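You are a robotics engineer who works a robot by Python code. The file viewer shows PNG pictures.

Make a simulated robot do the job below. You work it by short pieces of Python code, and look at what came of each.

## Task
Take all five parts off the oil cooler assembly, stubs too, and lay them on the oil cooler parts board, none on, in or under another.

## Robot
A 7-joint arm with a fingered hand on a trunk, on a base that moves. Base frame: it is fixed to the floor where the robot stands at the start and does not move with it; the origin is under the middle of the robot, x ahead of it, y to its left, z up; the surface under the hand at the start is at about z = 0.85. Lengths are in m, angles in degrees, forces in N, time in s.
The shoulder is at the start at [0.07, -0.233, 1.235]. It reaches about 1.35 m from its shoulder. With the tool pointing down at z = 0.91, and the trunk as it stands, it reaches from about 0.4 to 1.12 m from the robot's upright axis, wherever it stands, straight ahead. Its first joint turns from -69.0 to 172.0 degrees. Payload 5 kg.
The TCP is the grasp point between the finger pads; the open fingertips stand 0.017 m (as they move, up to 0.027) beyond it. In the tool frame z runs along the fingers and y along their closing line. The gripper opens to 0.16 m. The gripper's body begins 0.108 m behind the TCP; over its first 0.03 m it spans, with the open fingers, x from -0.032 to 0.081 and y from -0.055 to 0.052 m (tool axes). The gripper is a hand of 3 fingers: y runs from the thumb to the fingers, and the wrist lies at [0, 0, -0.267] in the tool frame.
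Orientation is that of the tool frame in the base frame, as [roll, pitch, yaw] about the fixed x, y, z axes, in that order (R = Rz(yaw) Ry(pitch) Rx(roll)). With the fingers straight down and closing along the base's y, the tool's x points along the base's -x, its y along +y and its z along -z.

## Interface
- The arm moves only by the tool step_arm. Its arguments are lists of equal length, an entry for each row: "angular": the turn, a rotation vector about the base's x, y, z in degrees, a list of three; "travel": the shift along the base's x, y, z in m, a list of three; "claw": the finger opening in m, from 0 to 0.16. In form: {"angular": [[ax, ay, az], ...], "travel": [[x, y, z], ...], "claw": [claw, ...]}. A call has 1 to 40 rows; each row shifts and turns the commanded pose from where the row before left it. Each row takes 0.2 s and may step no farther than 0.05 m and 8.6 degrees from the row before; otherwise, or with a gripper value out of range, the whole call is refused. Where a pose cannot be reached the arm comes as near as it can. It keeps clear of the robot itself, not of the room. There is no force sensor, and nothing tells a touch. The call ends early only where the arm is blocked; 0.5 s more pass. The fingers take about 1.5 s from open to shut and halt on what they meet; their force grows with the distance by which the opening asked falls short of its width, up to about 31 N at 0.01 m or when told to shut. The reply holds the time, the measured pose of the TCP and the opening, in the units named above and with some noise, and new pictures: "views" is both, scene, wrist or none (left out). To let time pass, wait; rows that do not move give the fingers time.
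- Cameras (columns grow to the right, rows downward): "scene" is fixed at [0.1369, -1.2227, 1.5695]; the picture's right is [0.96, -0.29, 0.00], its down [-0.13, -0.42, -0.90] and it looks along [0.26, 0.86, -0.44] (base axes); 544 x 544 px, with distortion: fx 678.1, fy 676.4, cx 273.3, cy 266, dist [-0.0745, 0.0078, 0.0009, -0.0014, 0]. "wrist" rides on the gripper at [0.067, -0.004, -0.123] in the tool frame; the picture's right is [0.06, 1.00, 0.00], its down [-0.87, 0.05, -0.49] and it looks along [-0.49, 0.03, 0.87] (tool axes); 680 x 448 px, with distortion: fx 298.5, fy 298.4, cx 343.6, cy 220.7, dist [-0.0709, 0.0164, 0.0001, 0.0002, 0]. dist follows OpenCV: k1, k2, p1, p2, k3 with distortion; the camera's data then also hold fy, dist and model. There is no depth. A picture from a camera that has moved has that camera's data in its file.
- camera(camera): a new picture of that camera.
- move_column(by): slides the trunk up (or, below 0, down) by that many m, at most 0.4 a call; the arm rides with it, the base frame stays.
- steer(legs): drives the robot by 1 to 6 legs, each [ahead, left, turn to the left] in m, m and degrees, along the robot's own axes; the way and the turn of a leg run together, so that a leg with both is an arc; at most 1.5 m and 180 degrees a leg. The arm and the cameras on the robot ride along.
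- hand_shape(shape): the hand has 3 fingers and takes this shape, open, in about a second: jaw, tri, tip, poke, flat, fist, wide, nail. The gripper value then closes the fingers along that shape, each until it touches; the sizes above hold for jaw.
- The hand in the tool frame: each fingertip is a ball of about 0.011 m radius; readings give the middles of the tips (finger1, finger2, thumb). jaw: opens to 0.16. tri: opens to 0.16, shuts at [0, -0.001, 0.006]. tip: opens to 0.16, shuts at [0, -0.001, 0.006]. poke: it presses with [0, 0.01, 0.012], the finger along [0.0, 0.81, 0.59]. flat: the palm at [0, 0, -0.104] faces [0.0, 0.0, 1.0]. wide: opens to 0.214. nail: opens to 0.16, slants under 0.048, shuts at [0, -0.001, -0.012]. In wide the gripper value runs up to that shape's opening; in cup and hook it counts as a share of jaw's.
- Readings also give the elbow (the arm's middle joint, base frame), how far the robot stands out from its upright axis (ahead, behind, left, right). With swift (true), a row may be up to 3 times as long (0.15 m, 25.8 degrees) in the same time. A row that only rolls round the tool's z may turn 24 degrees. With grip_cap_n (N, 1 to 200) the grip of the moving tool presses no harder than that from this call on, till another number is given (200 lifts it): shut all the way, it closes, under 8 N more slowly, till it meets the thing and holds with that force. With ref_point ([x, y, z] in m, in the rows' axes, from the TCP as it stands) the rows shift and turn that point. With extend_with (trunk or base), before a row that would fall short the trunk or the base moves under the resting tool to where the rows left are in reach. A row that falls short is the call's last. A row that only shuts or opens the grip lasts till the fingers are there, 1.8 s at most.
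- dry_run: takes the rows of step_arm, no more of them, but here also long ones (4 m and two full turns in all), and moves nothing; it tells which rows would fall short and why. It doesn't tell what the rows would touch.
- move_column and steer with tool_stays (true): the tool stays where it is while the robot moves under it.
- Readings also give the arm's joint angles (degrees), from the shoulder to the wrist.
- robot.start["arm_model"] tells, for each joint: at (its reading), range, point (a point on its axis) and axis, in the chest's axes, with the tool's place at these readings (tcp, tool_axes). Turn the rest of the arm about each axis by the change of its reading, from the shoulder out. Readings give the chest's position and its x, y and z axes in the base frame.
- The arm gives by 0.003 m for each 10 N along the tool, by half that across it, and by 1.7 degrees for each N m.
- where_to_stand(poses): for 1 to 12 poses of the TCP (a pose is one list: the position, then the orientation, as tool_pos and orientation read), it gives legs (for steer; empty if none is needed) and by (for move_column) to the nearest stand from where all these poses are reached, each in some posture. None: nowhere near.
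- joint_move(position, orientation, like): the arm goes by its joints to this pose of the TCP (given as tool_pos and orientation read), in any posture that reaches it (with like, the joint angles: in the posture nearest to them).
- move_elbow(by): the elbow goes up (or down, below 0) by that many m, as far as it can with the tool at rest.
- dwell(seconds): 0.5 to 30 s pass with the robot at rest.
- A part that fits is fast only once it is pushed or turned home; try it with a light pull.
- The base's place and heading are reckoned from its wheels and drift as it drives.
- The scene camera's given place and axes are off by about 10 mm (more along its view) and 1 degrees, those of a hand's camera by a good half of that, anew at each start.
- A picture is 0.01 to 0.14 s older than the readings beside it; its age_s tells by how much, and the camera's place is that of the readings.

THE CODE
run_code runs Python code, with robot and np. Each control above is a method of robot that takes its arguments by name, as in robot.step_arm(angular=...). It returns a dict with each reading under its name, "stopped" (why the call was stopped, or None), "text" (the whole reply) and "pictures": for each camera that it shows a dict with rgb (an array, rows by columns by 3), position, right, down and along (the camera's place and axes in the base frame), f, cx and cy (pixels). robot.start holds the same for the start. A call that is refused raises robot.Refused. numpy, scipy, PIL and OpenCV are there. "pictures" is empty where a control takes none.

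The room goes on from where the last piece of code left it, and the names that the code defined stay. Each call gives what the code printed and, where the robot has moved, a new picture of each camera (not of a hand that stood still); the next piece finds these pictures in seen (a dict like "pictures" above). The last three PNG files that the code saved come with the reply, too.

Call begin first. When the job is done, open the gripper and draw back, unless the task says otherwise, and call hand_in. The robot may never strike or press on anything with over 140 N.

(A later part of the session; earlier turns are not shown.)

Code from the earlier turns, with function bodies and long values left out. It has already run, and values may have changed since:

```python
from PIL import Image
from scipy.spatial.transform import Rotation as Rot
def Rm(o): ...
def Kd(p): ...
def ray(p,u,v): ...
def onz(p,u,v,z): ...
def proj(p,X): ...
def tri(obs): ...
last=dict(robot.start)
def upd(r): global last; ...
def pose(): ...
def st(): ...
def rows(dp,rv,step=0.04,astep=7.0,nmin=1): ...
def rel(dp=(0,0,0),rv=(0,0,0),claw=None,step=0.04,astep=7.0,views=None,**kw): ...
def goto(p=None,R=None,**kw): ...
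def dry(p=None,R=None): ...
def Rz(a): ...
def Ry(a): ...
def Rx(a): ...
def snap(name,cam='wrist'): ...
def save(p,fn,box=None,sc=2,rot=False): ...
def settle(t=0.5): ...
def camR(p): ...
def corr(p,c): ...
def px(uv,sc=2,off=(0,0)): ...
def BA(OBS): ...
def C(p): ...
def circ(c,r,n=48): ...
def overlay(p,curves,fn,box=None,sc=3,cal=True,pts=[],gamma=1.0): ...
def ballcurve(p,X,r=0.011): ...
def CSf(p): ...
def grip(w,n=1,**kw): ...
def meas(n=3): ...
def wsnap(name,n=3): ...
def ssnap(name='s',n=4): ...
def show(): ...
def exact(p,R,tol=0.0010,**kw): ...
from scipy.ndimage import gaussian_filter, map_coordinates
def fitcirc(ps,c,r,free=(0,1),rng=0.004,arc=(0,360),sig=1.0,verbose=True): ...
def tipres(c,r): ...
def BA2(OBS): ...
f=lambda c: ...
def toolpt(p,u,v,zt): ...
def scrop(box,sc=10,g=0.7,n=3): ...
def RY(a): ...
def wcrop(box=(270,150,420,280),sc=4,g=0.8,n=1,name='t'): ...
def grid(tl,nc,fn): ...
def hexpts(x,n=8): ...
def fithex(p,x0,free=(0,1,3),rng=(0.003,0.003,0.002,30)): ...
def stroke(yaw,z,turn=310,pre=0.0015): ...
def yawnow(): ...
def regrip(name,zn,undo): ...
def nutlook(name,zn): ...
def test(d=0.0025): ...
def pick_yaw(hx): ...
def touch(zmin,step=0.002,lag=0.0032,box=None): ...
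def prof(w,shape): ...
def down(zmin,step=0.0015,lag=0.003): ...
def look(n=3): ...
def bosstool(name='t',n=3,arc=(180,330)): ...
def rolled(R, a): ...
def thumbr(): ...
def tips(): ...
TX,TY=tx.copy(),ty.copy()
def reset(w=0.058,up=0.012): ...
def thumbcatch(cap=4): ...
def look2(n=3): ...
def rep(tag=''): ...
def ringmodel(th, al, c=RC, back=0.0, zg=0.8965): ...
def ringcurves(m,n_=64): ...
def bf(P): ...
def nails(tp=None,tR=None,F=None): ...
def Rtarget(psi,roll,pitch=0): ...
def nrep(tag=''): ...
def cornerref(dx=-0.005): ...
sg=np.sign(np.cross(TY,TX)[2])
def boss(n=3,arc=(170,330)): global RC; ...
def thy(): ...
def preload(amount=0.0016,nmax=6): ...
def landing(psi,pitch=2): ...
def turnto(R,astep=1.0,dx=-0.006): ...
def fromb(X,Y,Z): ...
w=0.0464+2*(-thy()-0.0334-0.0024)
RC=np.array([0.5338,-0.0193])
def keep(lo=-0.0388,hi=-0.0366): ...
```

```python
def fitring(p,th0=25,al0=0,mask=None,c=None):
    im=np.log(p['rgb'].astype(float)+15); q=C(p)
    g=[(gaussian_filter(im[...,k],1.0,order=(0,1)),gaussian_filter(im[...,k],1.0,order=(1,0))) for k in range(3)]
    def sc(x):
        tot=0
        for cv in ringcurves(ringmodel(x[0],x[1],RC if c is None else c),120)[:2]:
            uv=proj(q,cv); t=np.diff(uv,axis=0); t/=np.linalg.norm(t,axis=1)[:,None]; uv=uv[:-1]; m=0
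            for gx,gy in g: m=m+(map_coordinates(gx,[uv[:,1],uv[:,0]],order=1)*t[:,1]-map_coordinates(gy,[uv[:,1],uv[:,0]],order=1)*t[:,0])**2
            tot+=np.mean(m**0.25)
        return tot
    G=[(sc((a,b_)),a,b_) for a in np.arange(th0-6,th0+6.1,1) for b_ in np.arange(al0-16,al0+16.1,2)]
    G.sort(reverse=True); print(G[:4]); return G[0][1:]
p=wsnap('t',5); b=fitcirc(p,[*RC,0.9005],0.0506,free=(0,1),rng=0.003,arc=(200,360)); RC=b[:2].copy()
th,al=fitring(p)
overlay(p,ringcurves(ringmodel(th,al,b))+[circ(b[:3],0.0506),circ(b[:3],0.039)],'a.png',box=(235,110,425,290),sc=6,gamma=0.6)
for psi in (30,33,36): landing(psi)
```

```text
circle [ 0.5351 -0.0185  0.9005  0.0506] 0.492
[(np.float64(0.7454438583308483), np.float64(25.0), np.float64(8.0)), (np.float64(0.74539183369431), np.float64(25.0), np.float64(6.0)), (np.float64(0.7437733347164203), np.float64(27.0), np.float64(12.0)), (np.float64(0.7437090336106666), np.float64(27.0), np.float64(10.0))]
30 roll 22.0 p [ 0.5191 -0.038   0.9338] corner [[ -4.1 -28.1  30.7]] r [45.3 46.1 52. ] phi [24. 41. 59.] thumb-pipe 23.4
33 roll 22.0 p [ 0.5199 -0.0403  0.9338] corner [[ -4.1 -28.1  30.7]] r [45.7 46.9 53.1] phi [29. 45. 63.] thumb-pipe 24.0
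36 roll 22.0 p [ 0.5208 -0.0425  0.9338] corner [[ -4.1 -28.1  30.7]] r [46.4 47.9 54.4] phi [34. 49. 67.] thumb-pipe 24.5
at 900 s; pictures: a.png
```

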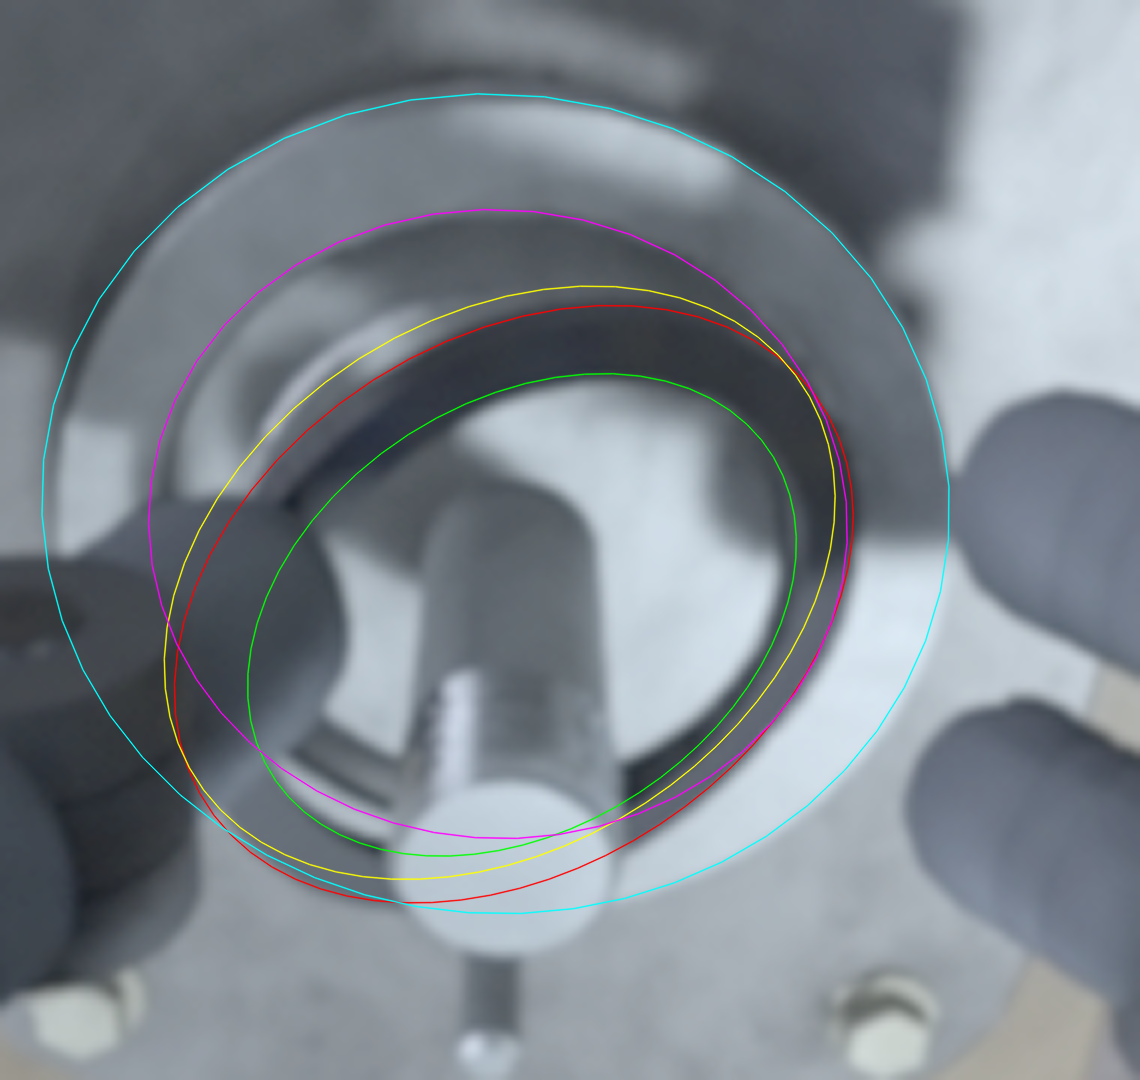

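```python
def turnsteps(R,n,dx=-0.005):
    tp,tR=pose(); rv=Rot.from_matrix(R@tR.T).as_rotvec(degrees=True)
    for i in range(n):
        rel(rv=rv/n,astep=0.8,ref_point=cornerref(dx)); nrep('turn'); keep()
turnsteps(Rtarget(39,16,5),6)
boss(3,arc=(200,330)); print(last['joint angles'])
landing(39,5)
Image.fromarray(look2(2)).save('a.png')
```

```text
turn open 0.0499 [0.5228, -0.0381, 0.9522] [179.6, -0.5, -78.2] nails [[53.8, 28.8, 32.4], [28.6, 44.1, 31.1], [1.3, -30.2, 32.1]] tool y [0.0356, 0.0359, -0.0369] stopped None
turn open 0.0504 [0.5205, -0.0413, 0.9477] [-176.9, -1.5, -76.6] nails [[57.9, 27.7, 26.0], [33.1, 43.7, 24.2], [3.5, -30.8, 31.0]] tool y [0.0356, 0.0359, -0.0382] stopped None
turn open 0.0495 [0.5221, -0.0412, 0.9444] [-173.7, -2.1, -75.4] nails [[57.2, 24.4, 20.9], [32.8, 40.8, 18.8], [1.7, -32.6, 30.2]] tool y [0.0356, 0.0359, -0.0382] stopped None
turn open 0.0501 [0.522, -0.0427, 0.9436] [-170.8, -2.8, -73.9] nails [[58.8, 21.9, 18.6], [34.8, 39.0, 16.2], [1.8, -32.9, 31.7]] tool y [0.0356, 0.0359, -0.0382] stopped None
turn open 0.0499 [0.5212, -0.0425, 0.9409] [-167.0, -3.8, -72.6] nails [[58.6, 20.3, 14.1], [35.0, 37.8, 11.1], [0.7, -32.0, 32.0]] tool y [0.0356, 0.0359, -0.0382] stopped None
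turn open 0.0496 [0.5219, -0.0439, 0.9385] [-164.1, -4.9, -71.5] nails [[59.7, 17.1, 10.5], [36.4, 34.9, 7.0], [1.6, -31.9, 31.5]] tool y [0.0356, 0.0359, -0.0369] stopped None
boss [ 0.5338 -0.0184]
[92.0, 16.0, -127.0, 130.0, -65.3, -37.0, 1.3]
39 roll 21.5 p [ 0.5215 -0.0442  0.934 ] corner [[ -3.5 -29.5  31. ]] r [46.  48.3 55.6] phi [40. 55. 71.] thumb-pipe 25.9
at 907 s; pictures: scene, wrist, a.png
```

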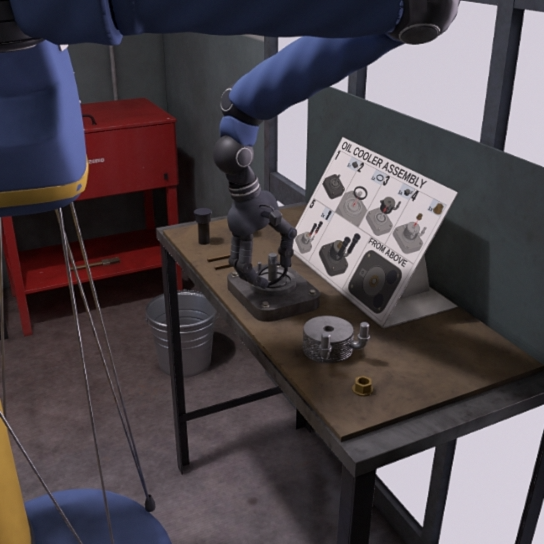

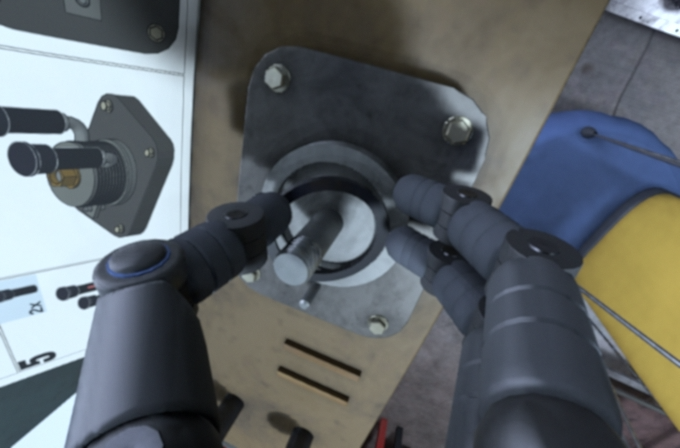

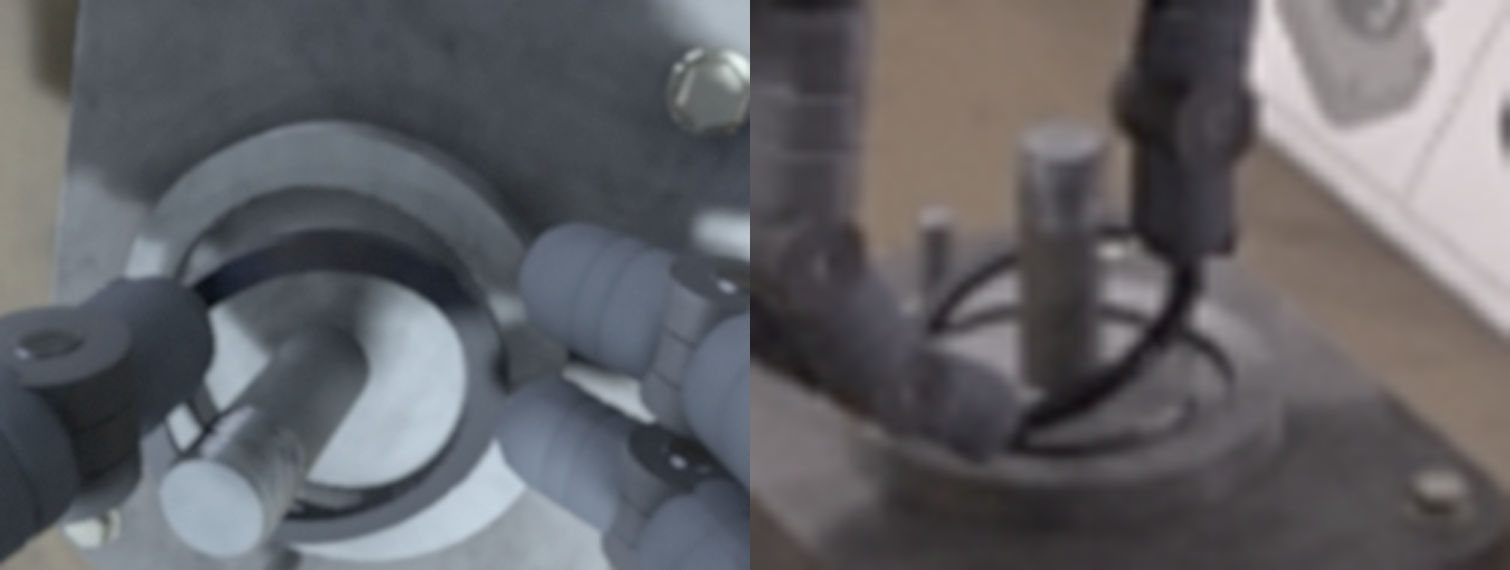

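```python
tp,tR=pose(); ax=-tR[:,0] if (Rot.from_rotvec(-tR[:,0],degrees=True).as_matrix()@tR)[2,1]<tR[2,1] else tR[:,0]
f20=list(last['fingertips'][1])
for a in (2.5,2.0,1.2,1.0,0.8):
    rel(rv=a*ax,astep=0.6,ref_point=cornerref(-0.005)); nrep('roll+'); print('    ',last['fingertips'])
    if np.linalg.norm(np.array(last['fingertips'][1])-f20)>0.0003 or bf(nails()[0])[1,2]<-1.2: break
    keep()
Image.fromarray(look2(3)).save('a.png')
```

```text
roll+ open 0.0497 [0.5227, -0.0443, 0.9365] [-161.7, -4.8, -71.6] nails [[58.7, 14.1, 7.3], [35.4, 31.8, 3.8], [0.8, -35.1, 32.0]] tool y [0.0356, 0.0359, -0.038] stopped None
     [[0.0146, 0.0356, 0.0057], [-0.0149, 0.0359, 0.0067], [0.0006, -0.038, 0.0048]]
roll+ open 0.05 [0.523, -0.0433, 0.9362] [-159.6, -5.1, -71.4] nails [[57.2, 13.0, 6.1], [34.0, 30.8, 2.4], [-0.5, -35.0, 33.4]] tool y [0.0356, 0.0359, -0.038] stopped None
     [[0.0146, 0.0356, 0.0057], [-0.0149, 0.0359, 0.0067], [0.0006, -0.038, 0.0048]]
roll+ open 0.0499 [0.5216, -0.0443, 0.9338] [-158.4, -5.1, -71.5] nails [[58.2, 13.5, 3.1], [34.1, 30.9, 0.7], [0.9, -34.0, 32.0]] tool y [0.0356, 0.0347, -0.038] stopped None
     [[0.0146, 0.0356, 0.0057], [-0.0152, 0.0347, 0.0058], [0.0006, -0.038, 0.0048]]
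at 911 s; pictures: scene, wrist, a.png
```

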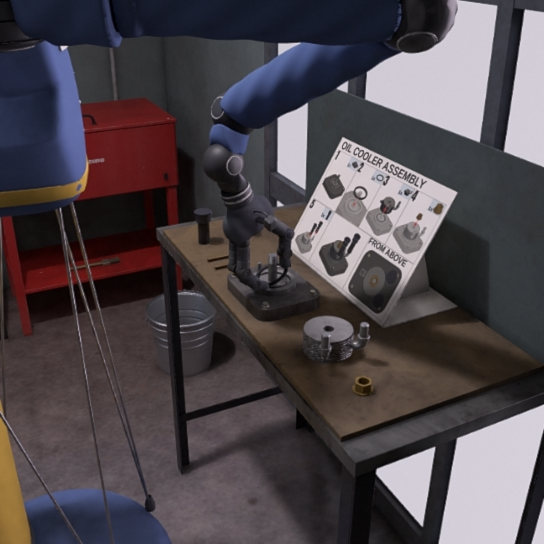

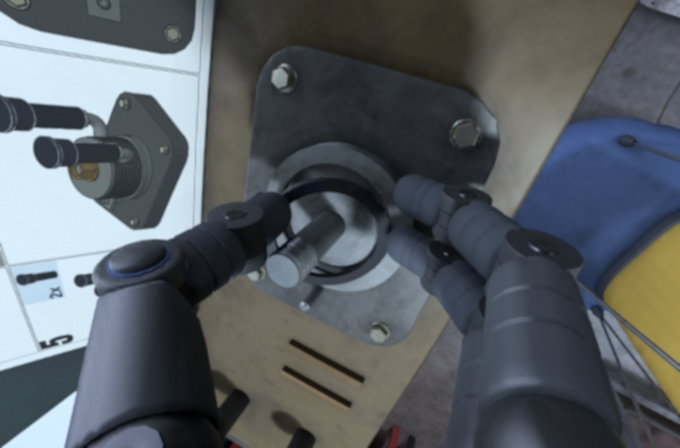

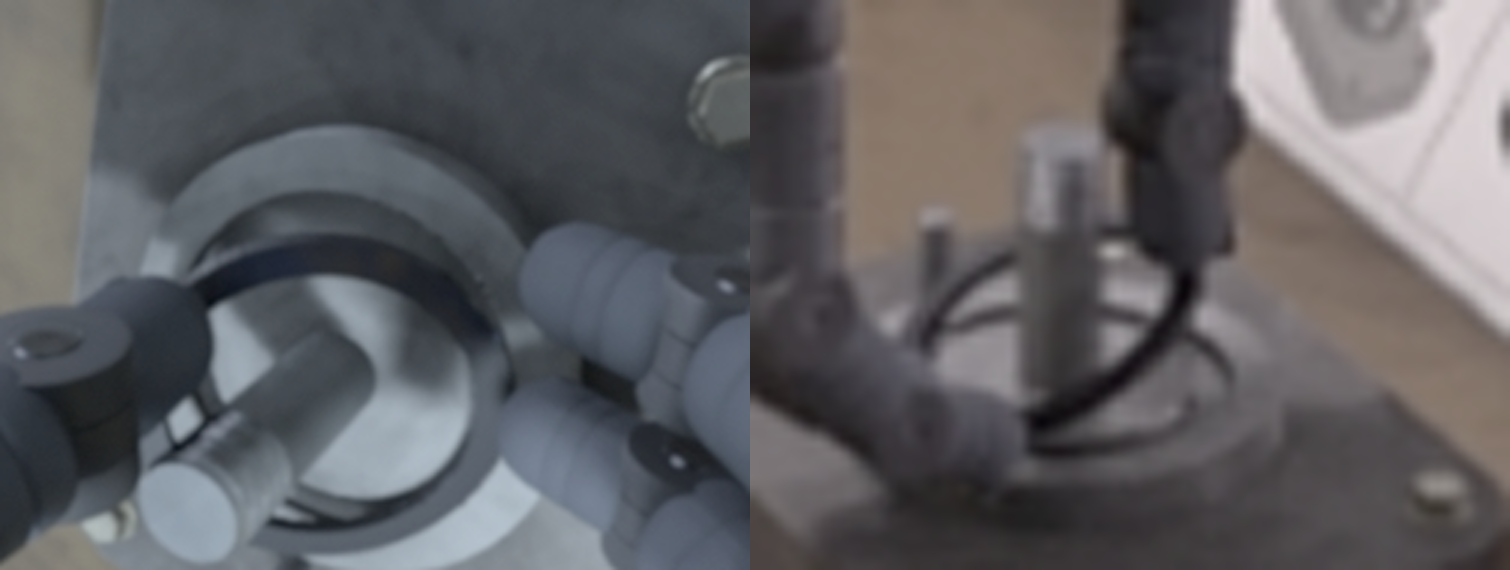

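```python
def f2r():
    E=bf(nails()[0])[1]; return round(float(np.hypot(E[0],E[1])),1),E[2]
T=[]
for w in (0.046,0.042):
    rel(rv=0.9*ax,astep=0.5,ref_point=cornerref(-0.005)); nrep('roll+')
    grip(w,grip_cap_n=4); settle(); nrep(w); print('   ',f2r(),last['fingertips']); 
    T.append(look2(2))
boss(3,arc=(200,300)) if False else None
Image.fromarray(np.vstack(T)).save('a.png')
```

```text
roll+ open 0.05 [0.5217, -0.0441, 0.9333] [-157.7, -4.8, -71.4] nails [[57.7, 13.2, 2.2], [33.6, 30.6, -0.0], [0.3, -32.5, 32.4]] tool y [0.0356, 0.0347, -0.0372] stopped None
0.046 open 0.0492 [0.5197, -0.0443, 0.9336] [-157.7, -5.0, -71.4] nails [[57.1, 12.3, 4.8], [33.1, 30.5, 1.1], [0.4, -31.6, 31.7]] tool y [0.032, 0.0322, -0.0379] stopped None
    (45.0, np.float64(1.1)) [[0.0152, 0.032, 0.0048], [-0.0151, 0.0322, 0.0059], [-0.0005, -0.0379, 0.0054]]
roll+ open 0.0492 [0.5199, -0.0444, 0.9333] [-157.0, -4.8, -71.1] nails [[56.9, 11.7, 4.2], [33.0, 30.0, 0.6], [0.2, -31.6, 31.9]] tool y [0.032, 0.0322, -0.0379] stopped None
0.042 open 0.0492 [0.521, -0.0434, 0.9324] [-157.1, -4.9, -71.2] nails [[55.6, 11.0, 3.3], [31.7, 29.3, -0.3], [-1.0, -32.4, 30.9]] tool y [0.032, 0.0322, -0.0379] stopped None
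    (43.2, np.float64(-0.3)) [[0.0152, 0.032, 0.0048], [-0.0151, 0.0322, 0.0059], [-0.0005, -0.0379, 0.0054]]
at 919 s; pictures: scene, wrist, a.png
```

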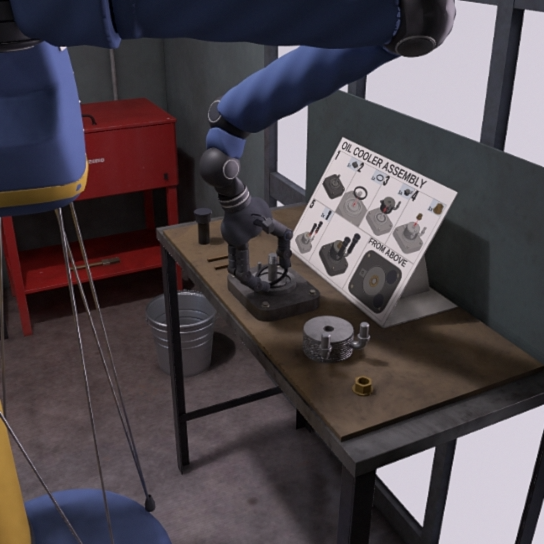

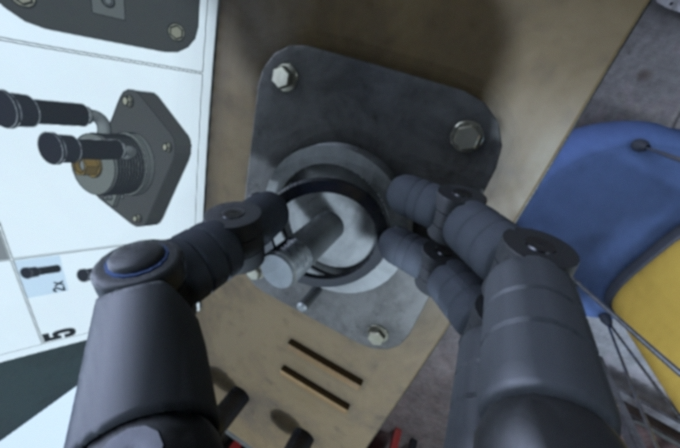

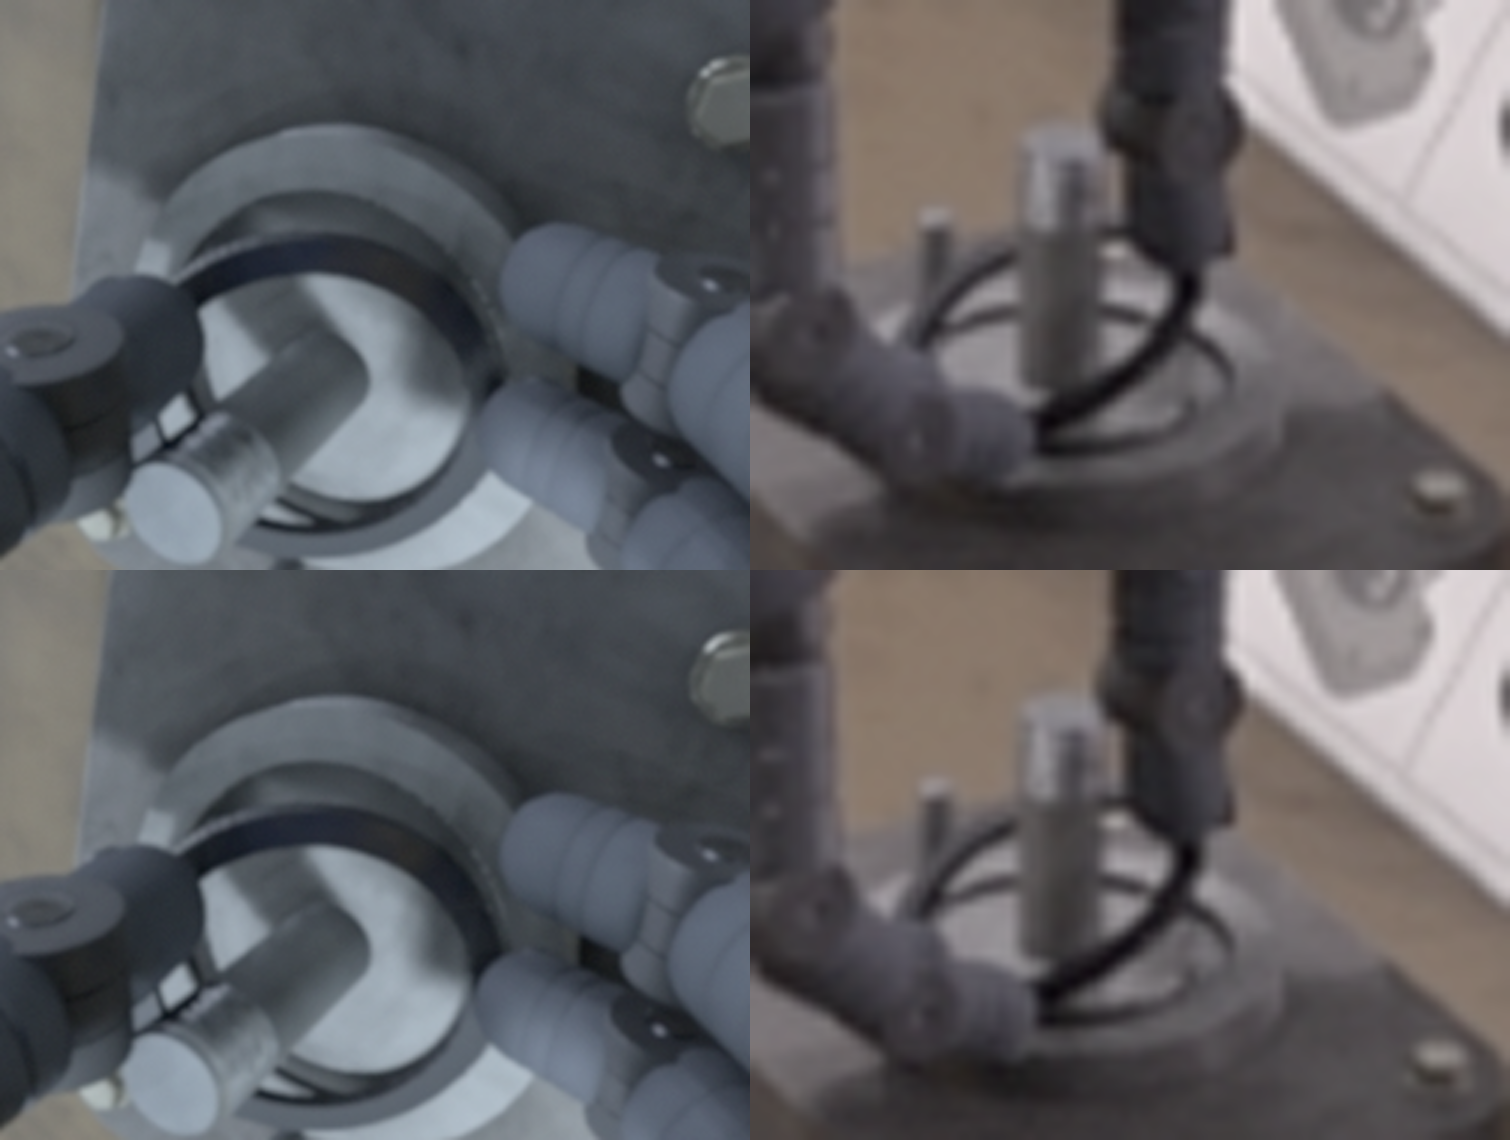

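```python
rel(rv=0.9*ax,astep=0.5,ref_point=cornerref(-0.005)); nrep('roll+')
grip(0.0,grip_cap_n=4); nrep('shut'); print('   ',f2r(),last['fingertips'])
t1=look2(2)
settle(1.5); nrep('wait'); print('   ',f2r(),last['fingertips'])
t2=look2(2)
Image.fromarray(np.vstack([t1,t2])).save('a.png')
```

```text
roll+ open 0.0488 [0.5213, -0.0441, 0.9331] [-156.1, -5.1, -71.3] nails [[56.0, 10.1, 3.7], [32.0, 28.3, -0.1], [-0.4, -32.9, 32.5]] tool y [0.032, 0.0322, -0.0379] stopped None
shut open 0.0489 [0.5213, -0.0443, 0.9328] [-156.1, -5.2, -71.4] nails [[56.2, 10.0, 3.4], [31.7, 27.2, 0.8], [-0.2, -33.0, 32.2]] tool y [0.032, 0.0308, -0.0379] stopped None
    (41.8, np.float64(0.8)) [[0.0152, 0.032, 0.0048], [-0.0148, 0.0308, 0.0053], [-0.0005, -0.0379, 0.0054]]
wait open 0.0489 [0.5213, -0.0443, 0.9328] [-156.1, -5.2, -71.4] nails [[56.2, 10.0, 3.4], [31.7, 27.2, 0.8], [-0.2, -33.0, 32.2]] tool y [0.032, 0.0308, -0.0379] stopped None
    (41.8, np.float64(0.8)) [[0.0152, 0.032, 0.0048], [-0.0148, 0.0308, 0.0053], [-0.0005, -0.0379, 0.0054]]
at 928 s; pictures: scene, wrist, a.png
```

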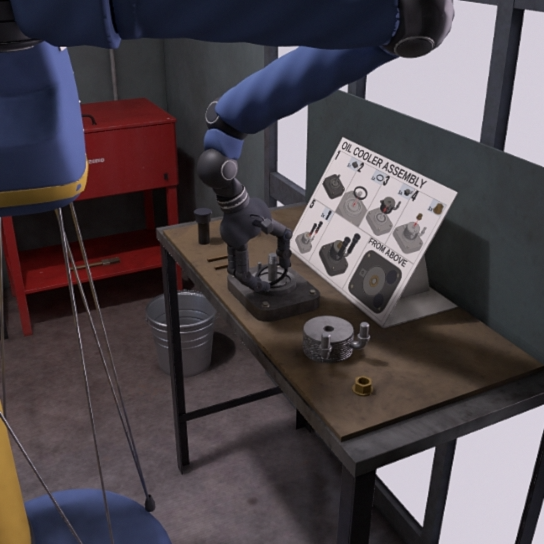

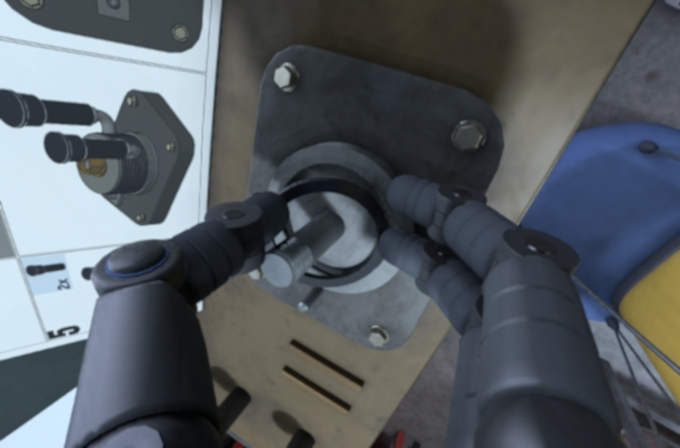

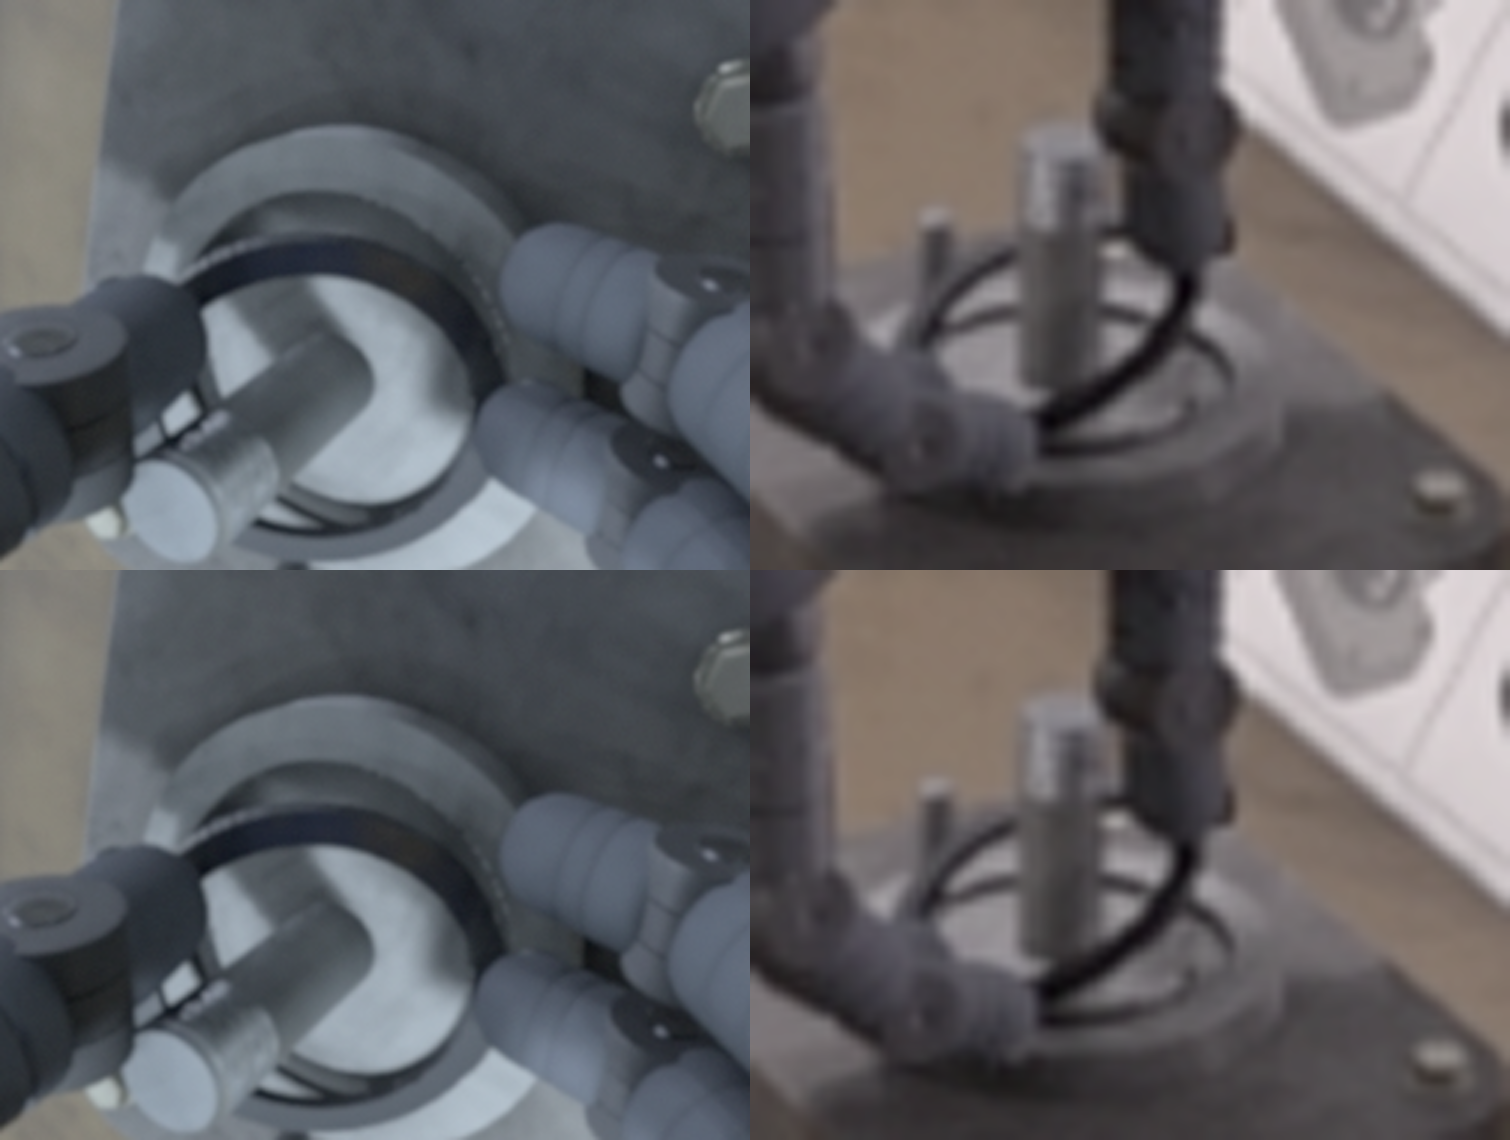

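```python
grip(0.0,grip_cap_n=9); settle(1.0); nrep('cap9'); print('   ',f2r(),last['fingertips'])
t1=look2(2)
Image.fromarray(t1).save('a.png')
Image.fromarray(wcrop((250,130,440,310),sc=6,g=0.5,n=6)).save('b.png')
```

```text
cap9 open 0.0463 [0.5217, -0.0443, 0.9332] [-155.9, -5.2, -71.4] nails [[53.5, 6.6, 4.5], [30.9, 26.1, 0.0], [0.6, -33.5, 33.3]] tool y [0.0281, 0.0304, -0.0377] stopped None
    (40.4, np.float64(0.0)) [[0.0151, 0.0281, 0.0057], [-0.015, 0.0304, 0.0066], [0.0003, -0.0377, 0.0047]]
at 932 s; pictures: scene, wrist, a.png, b.png
```

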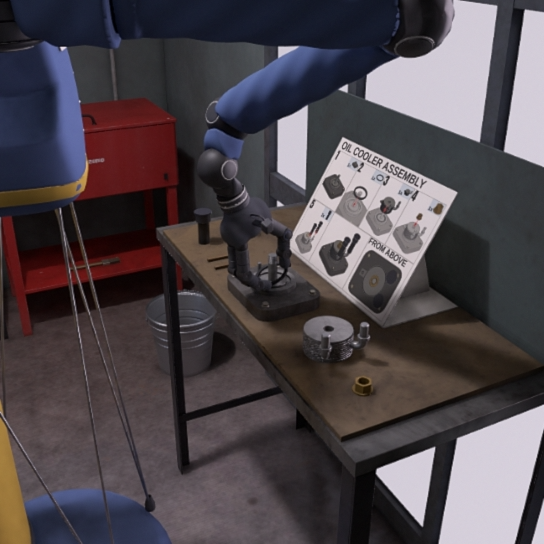

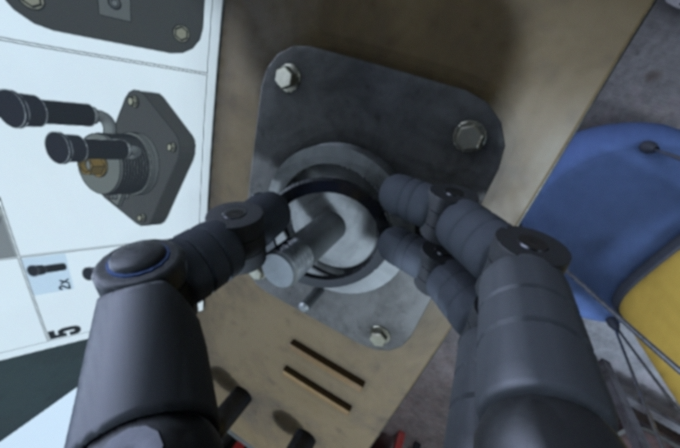

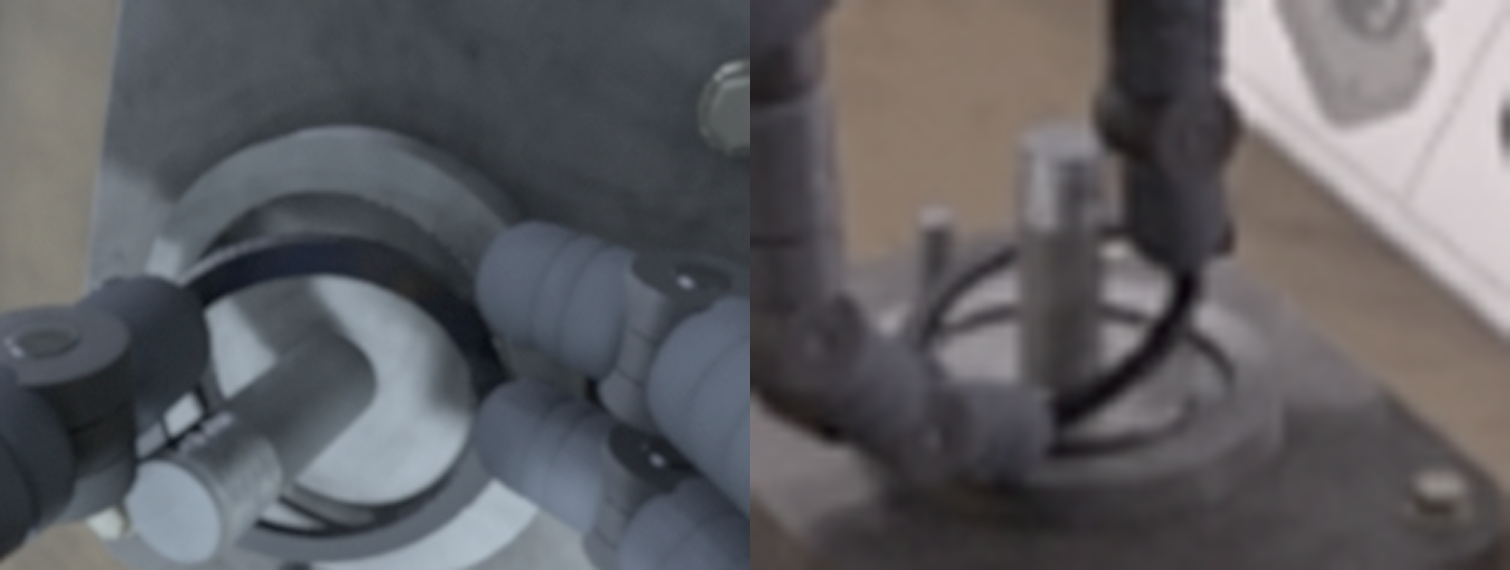

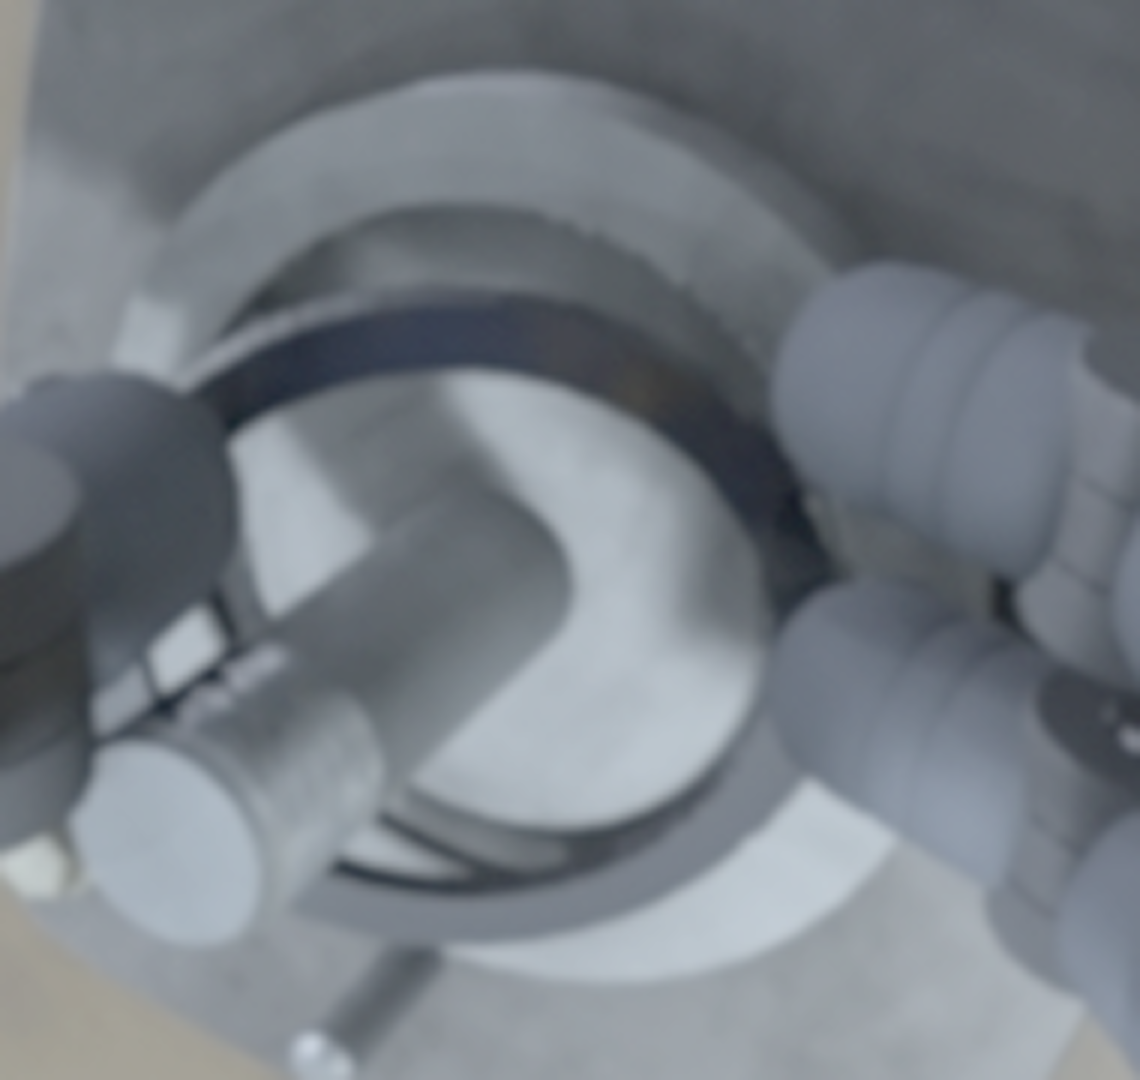

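```python
T=[]
rel([0,0,0.001],rv=-1.5*ax,astep=0.4,step=0.0005,ref_point=cornerref(-0.005)); nrep('unpress'); print('   ',f2r())
for i in range(4):
    rel([0,0,0.002],step=0.0005); nrep('lift'); print('   ',f2r())
    if i in (1,3): T.append(look2(2))
Image.fromarray(np.vstack(T)).save('a.png')
```

```text
unpress open 0.0448 [0.5231, -0.0438, 0.9322] [-157.2, -5.0, -71.3] nails [[52.8, 6.0, 3.9], [29.0, 25.1, 1.1], [-0.1, -34.1, 30.6]] tool y [0.0281, 0.0287, -0.0369] stopped None
    (38.4, np.float64(1.1))
lift open 0.0447 [0.5212, -0.0446, 0.9338] [-157.2, -5.0, -71.3] nails [[54.2, 7.5, 5.5], [30.4, 26.7, 2.7], [1.3, -32.6, 32.2]] tool y [0.0281, 0.0287, -0.0369] stopped None
    (40.5, np.float64(2.7))
lift open 0.0442 [0.5218, -0.0443, 0.9369] [-157.2, -5.2, -71.1] nails [[53.8, 6.9, 8.6], [30.1, 26.1, 5.7], [1.0, -32.5, 35.1]] tool y [0.0281, 0.0287, -0.0363] stopped None
    (39.8, np.float64(5.7))
lift open 0.0441 [0.5205, -0.0448, 0.9406] [-157.2, -5.1, -71.2] nails [[54.7, 8.0, 12.3], [30.9, 27.2, 9.4], [2.0, -31.5, 38.8]] tool y [0.0281, 0.0287, -0.0363] stopped None
    (41.2, np.float64(9.4))
lift open 0.0438 [0.5204, -0.0445, 0.9412] [-157.2, -5.0, -71.2] nails [[54.4, 8.2, 12.9], [30.6, 27.4, 10.1], [1.7, -31.3, 39.4]] tool y [0.0281, 0.0287, -0.0363] stopped None
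    (41.1, np.float64(10.1))
at 937 s; pictures: scene, wrist, a.png
```

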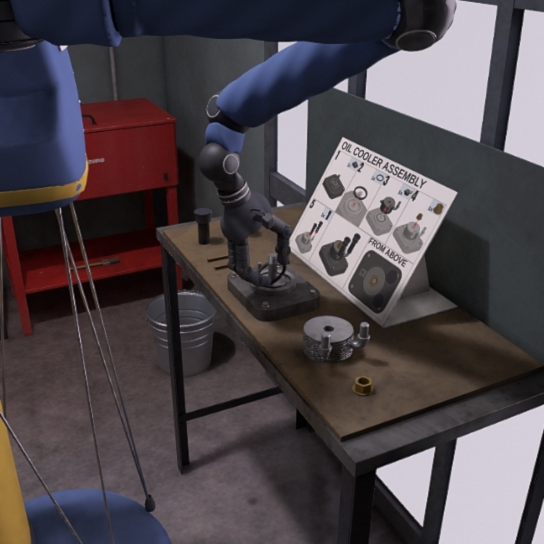

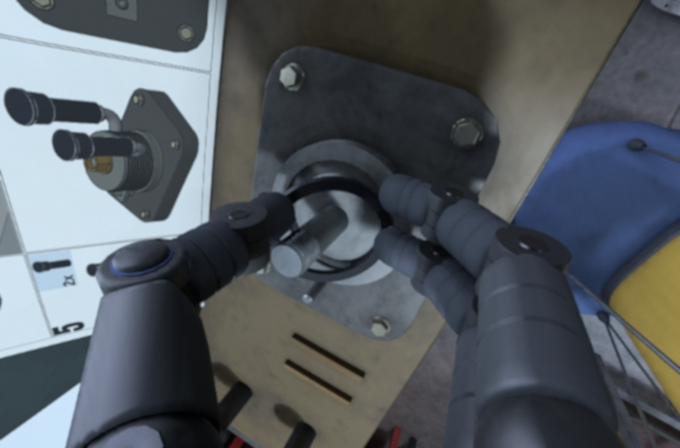

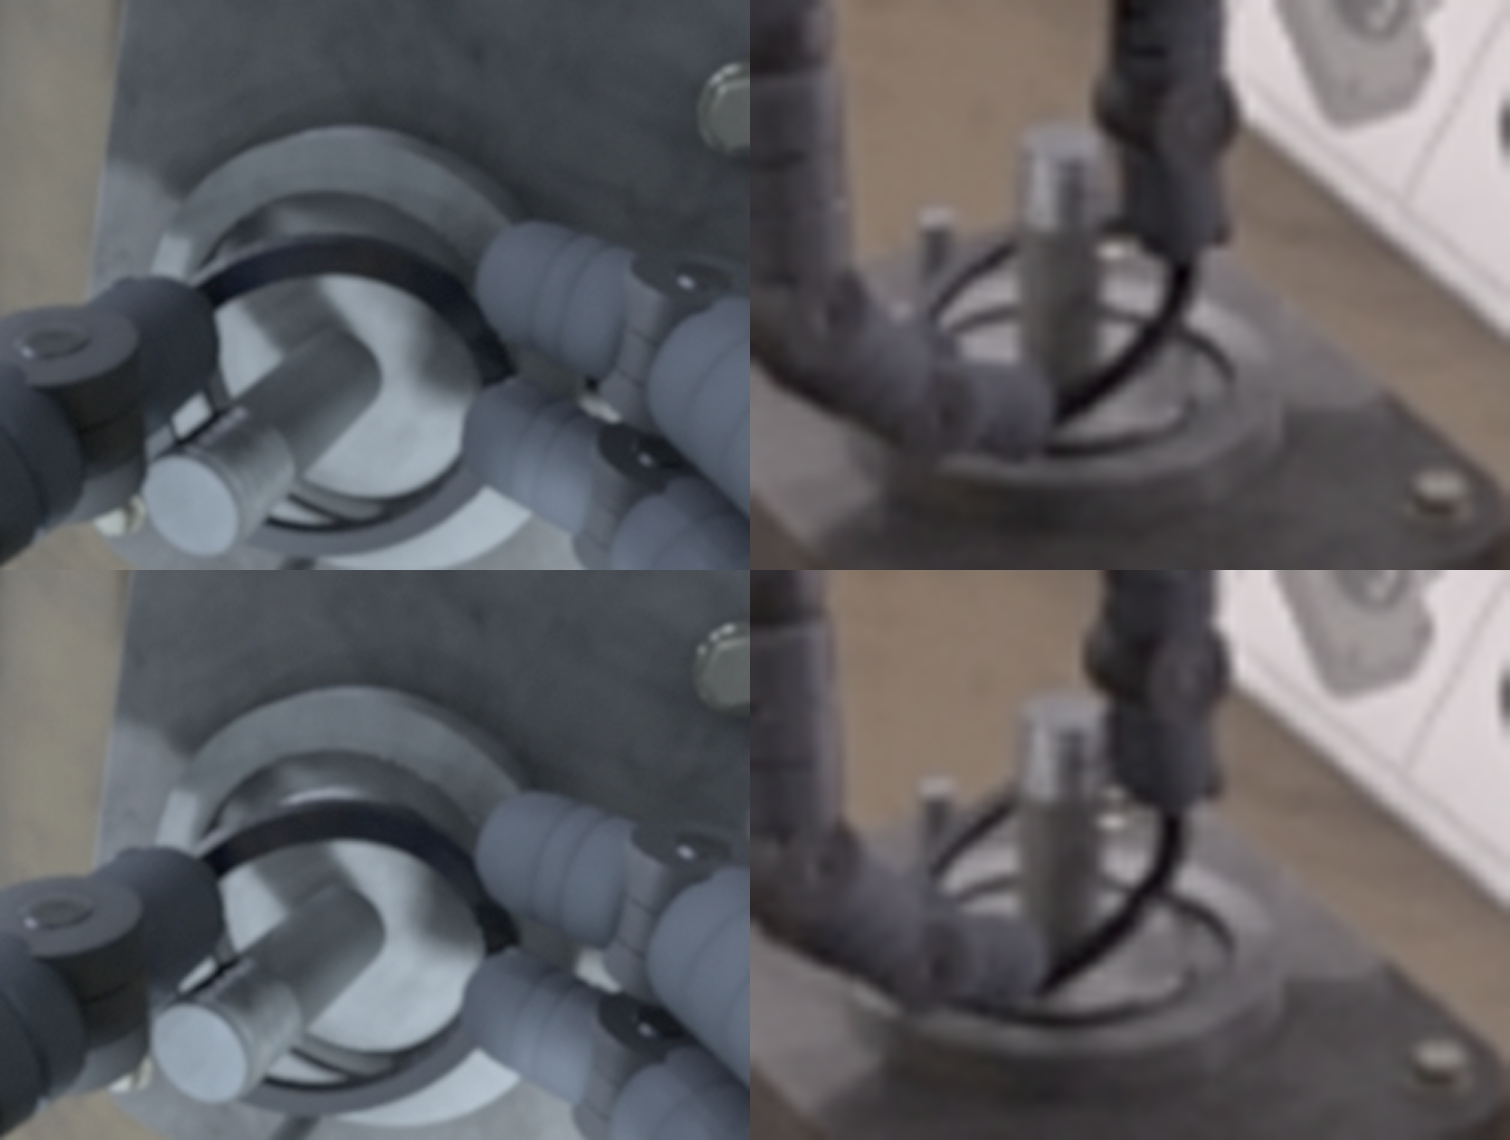

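```python
rel([0,0,0.015],step=0.001); nrep('lift'); t1=look2(2)
rel([0,0,0.015],step=0.0015); nrep('lift'); t2=look2(2)
Image.fromarray(np.vstack([t1,t2])).save('a.png')
```

```text
lift open 0.0366 [0.5192, -0.0445, 0.9557] [-157.4, -5.1, -71.0] nails [[52.6, 7.7, 31.1], [27.8, 25.1, 27.3], [7.0, -23.3, 52.2]] tool y [0.0242, 0.0232, -0.0279] stopped None
lift open 0.0 [0.5198, -0.0442, 0.9691] [-157.6, -5.1, -70.7] nails [[44.8, -2.8, 47.5], [20.9, 14.6, 44.5], [17.0, -11.2, 57.1]] tool y [0.0116, 0.0107, -0.0096] stopped None
at 945 s; pictures: scene, wrist, a.png
```

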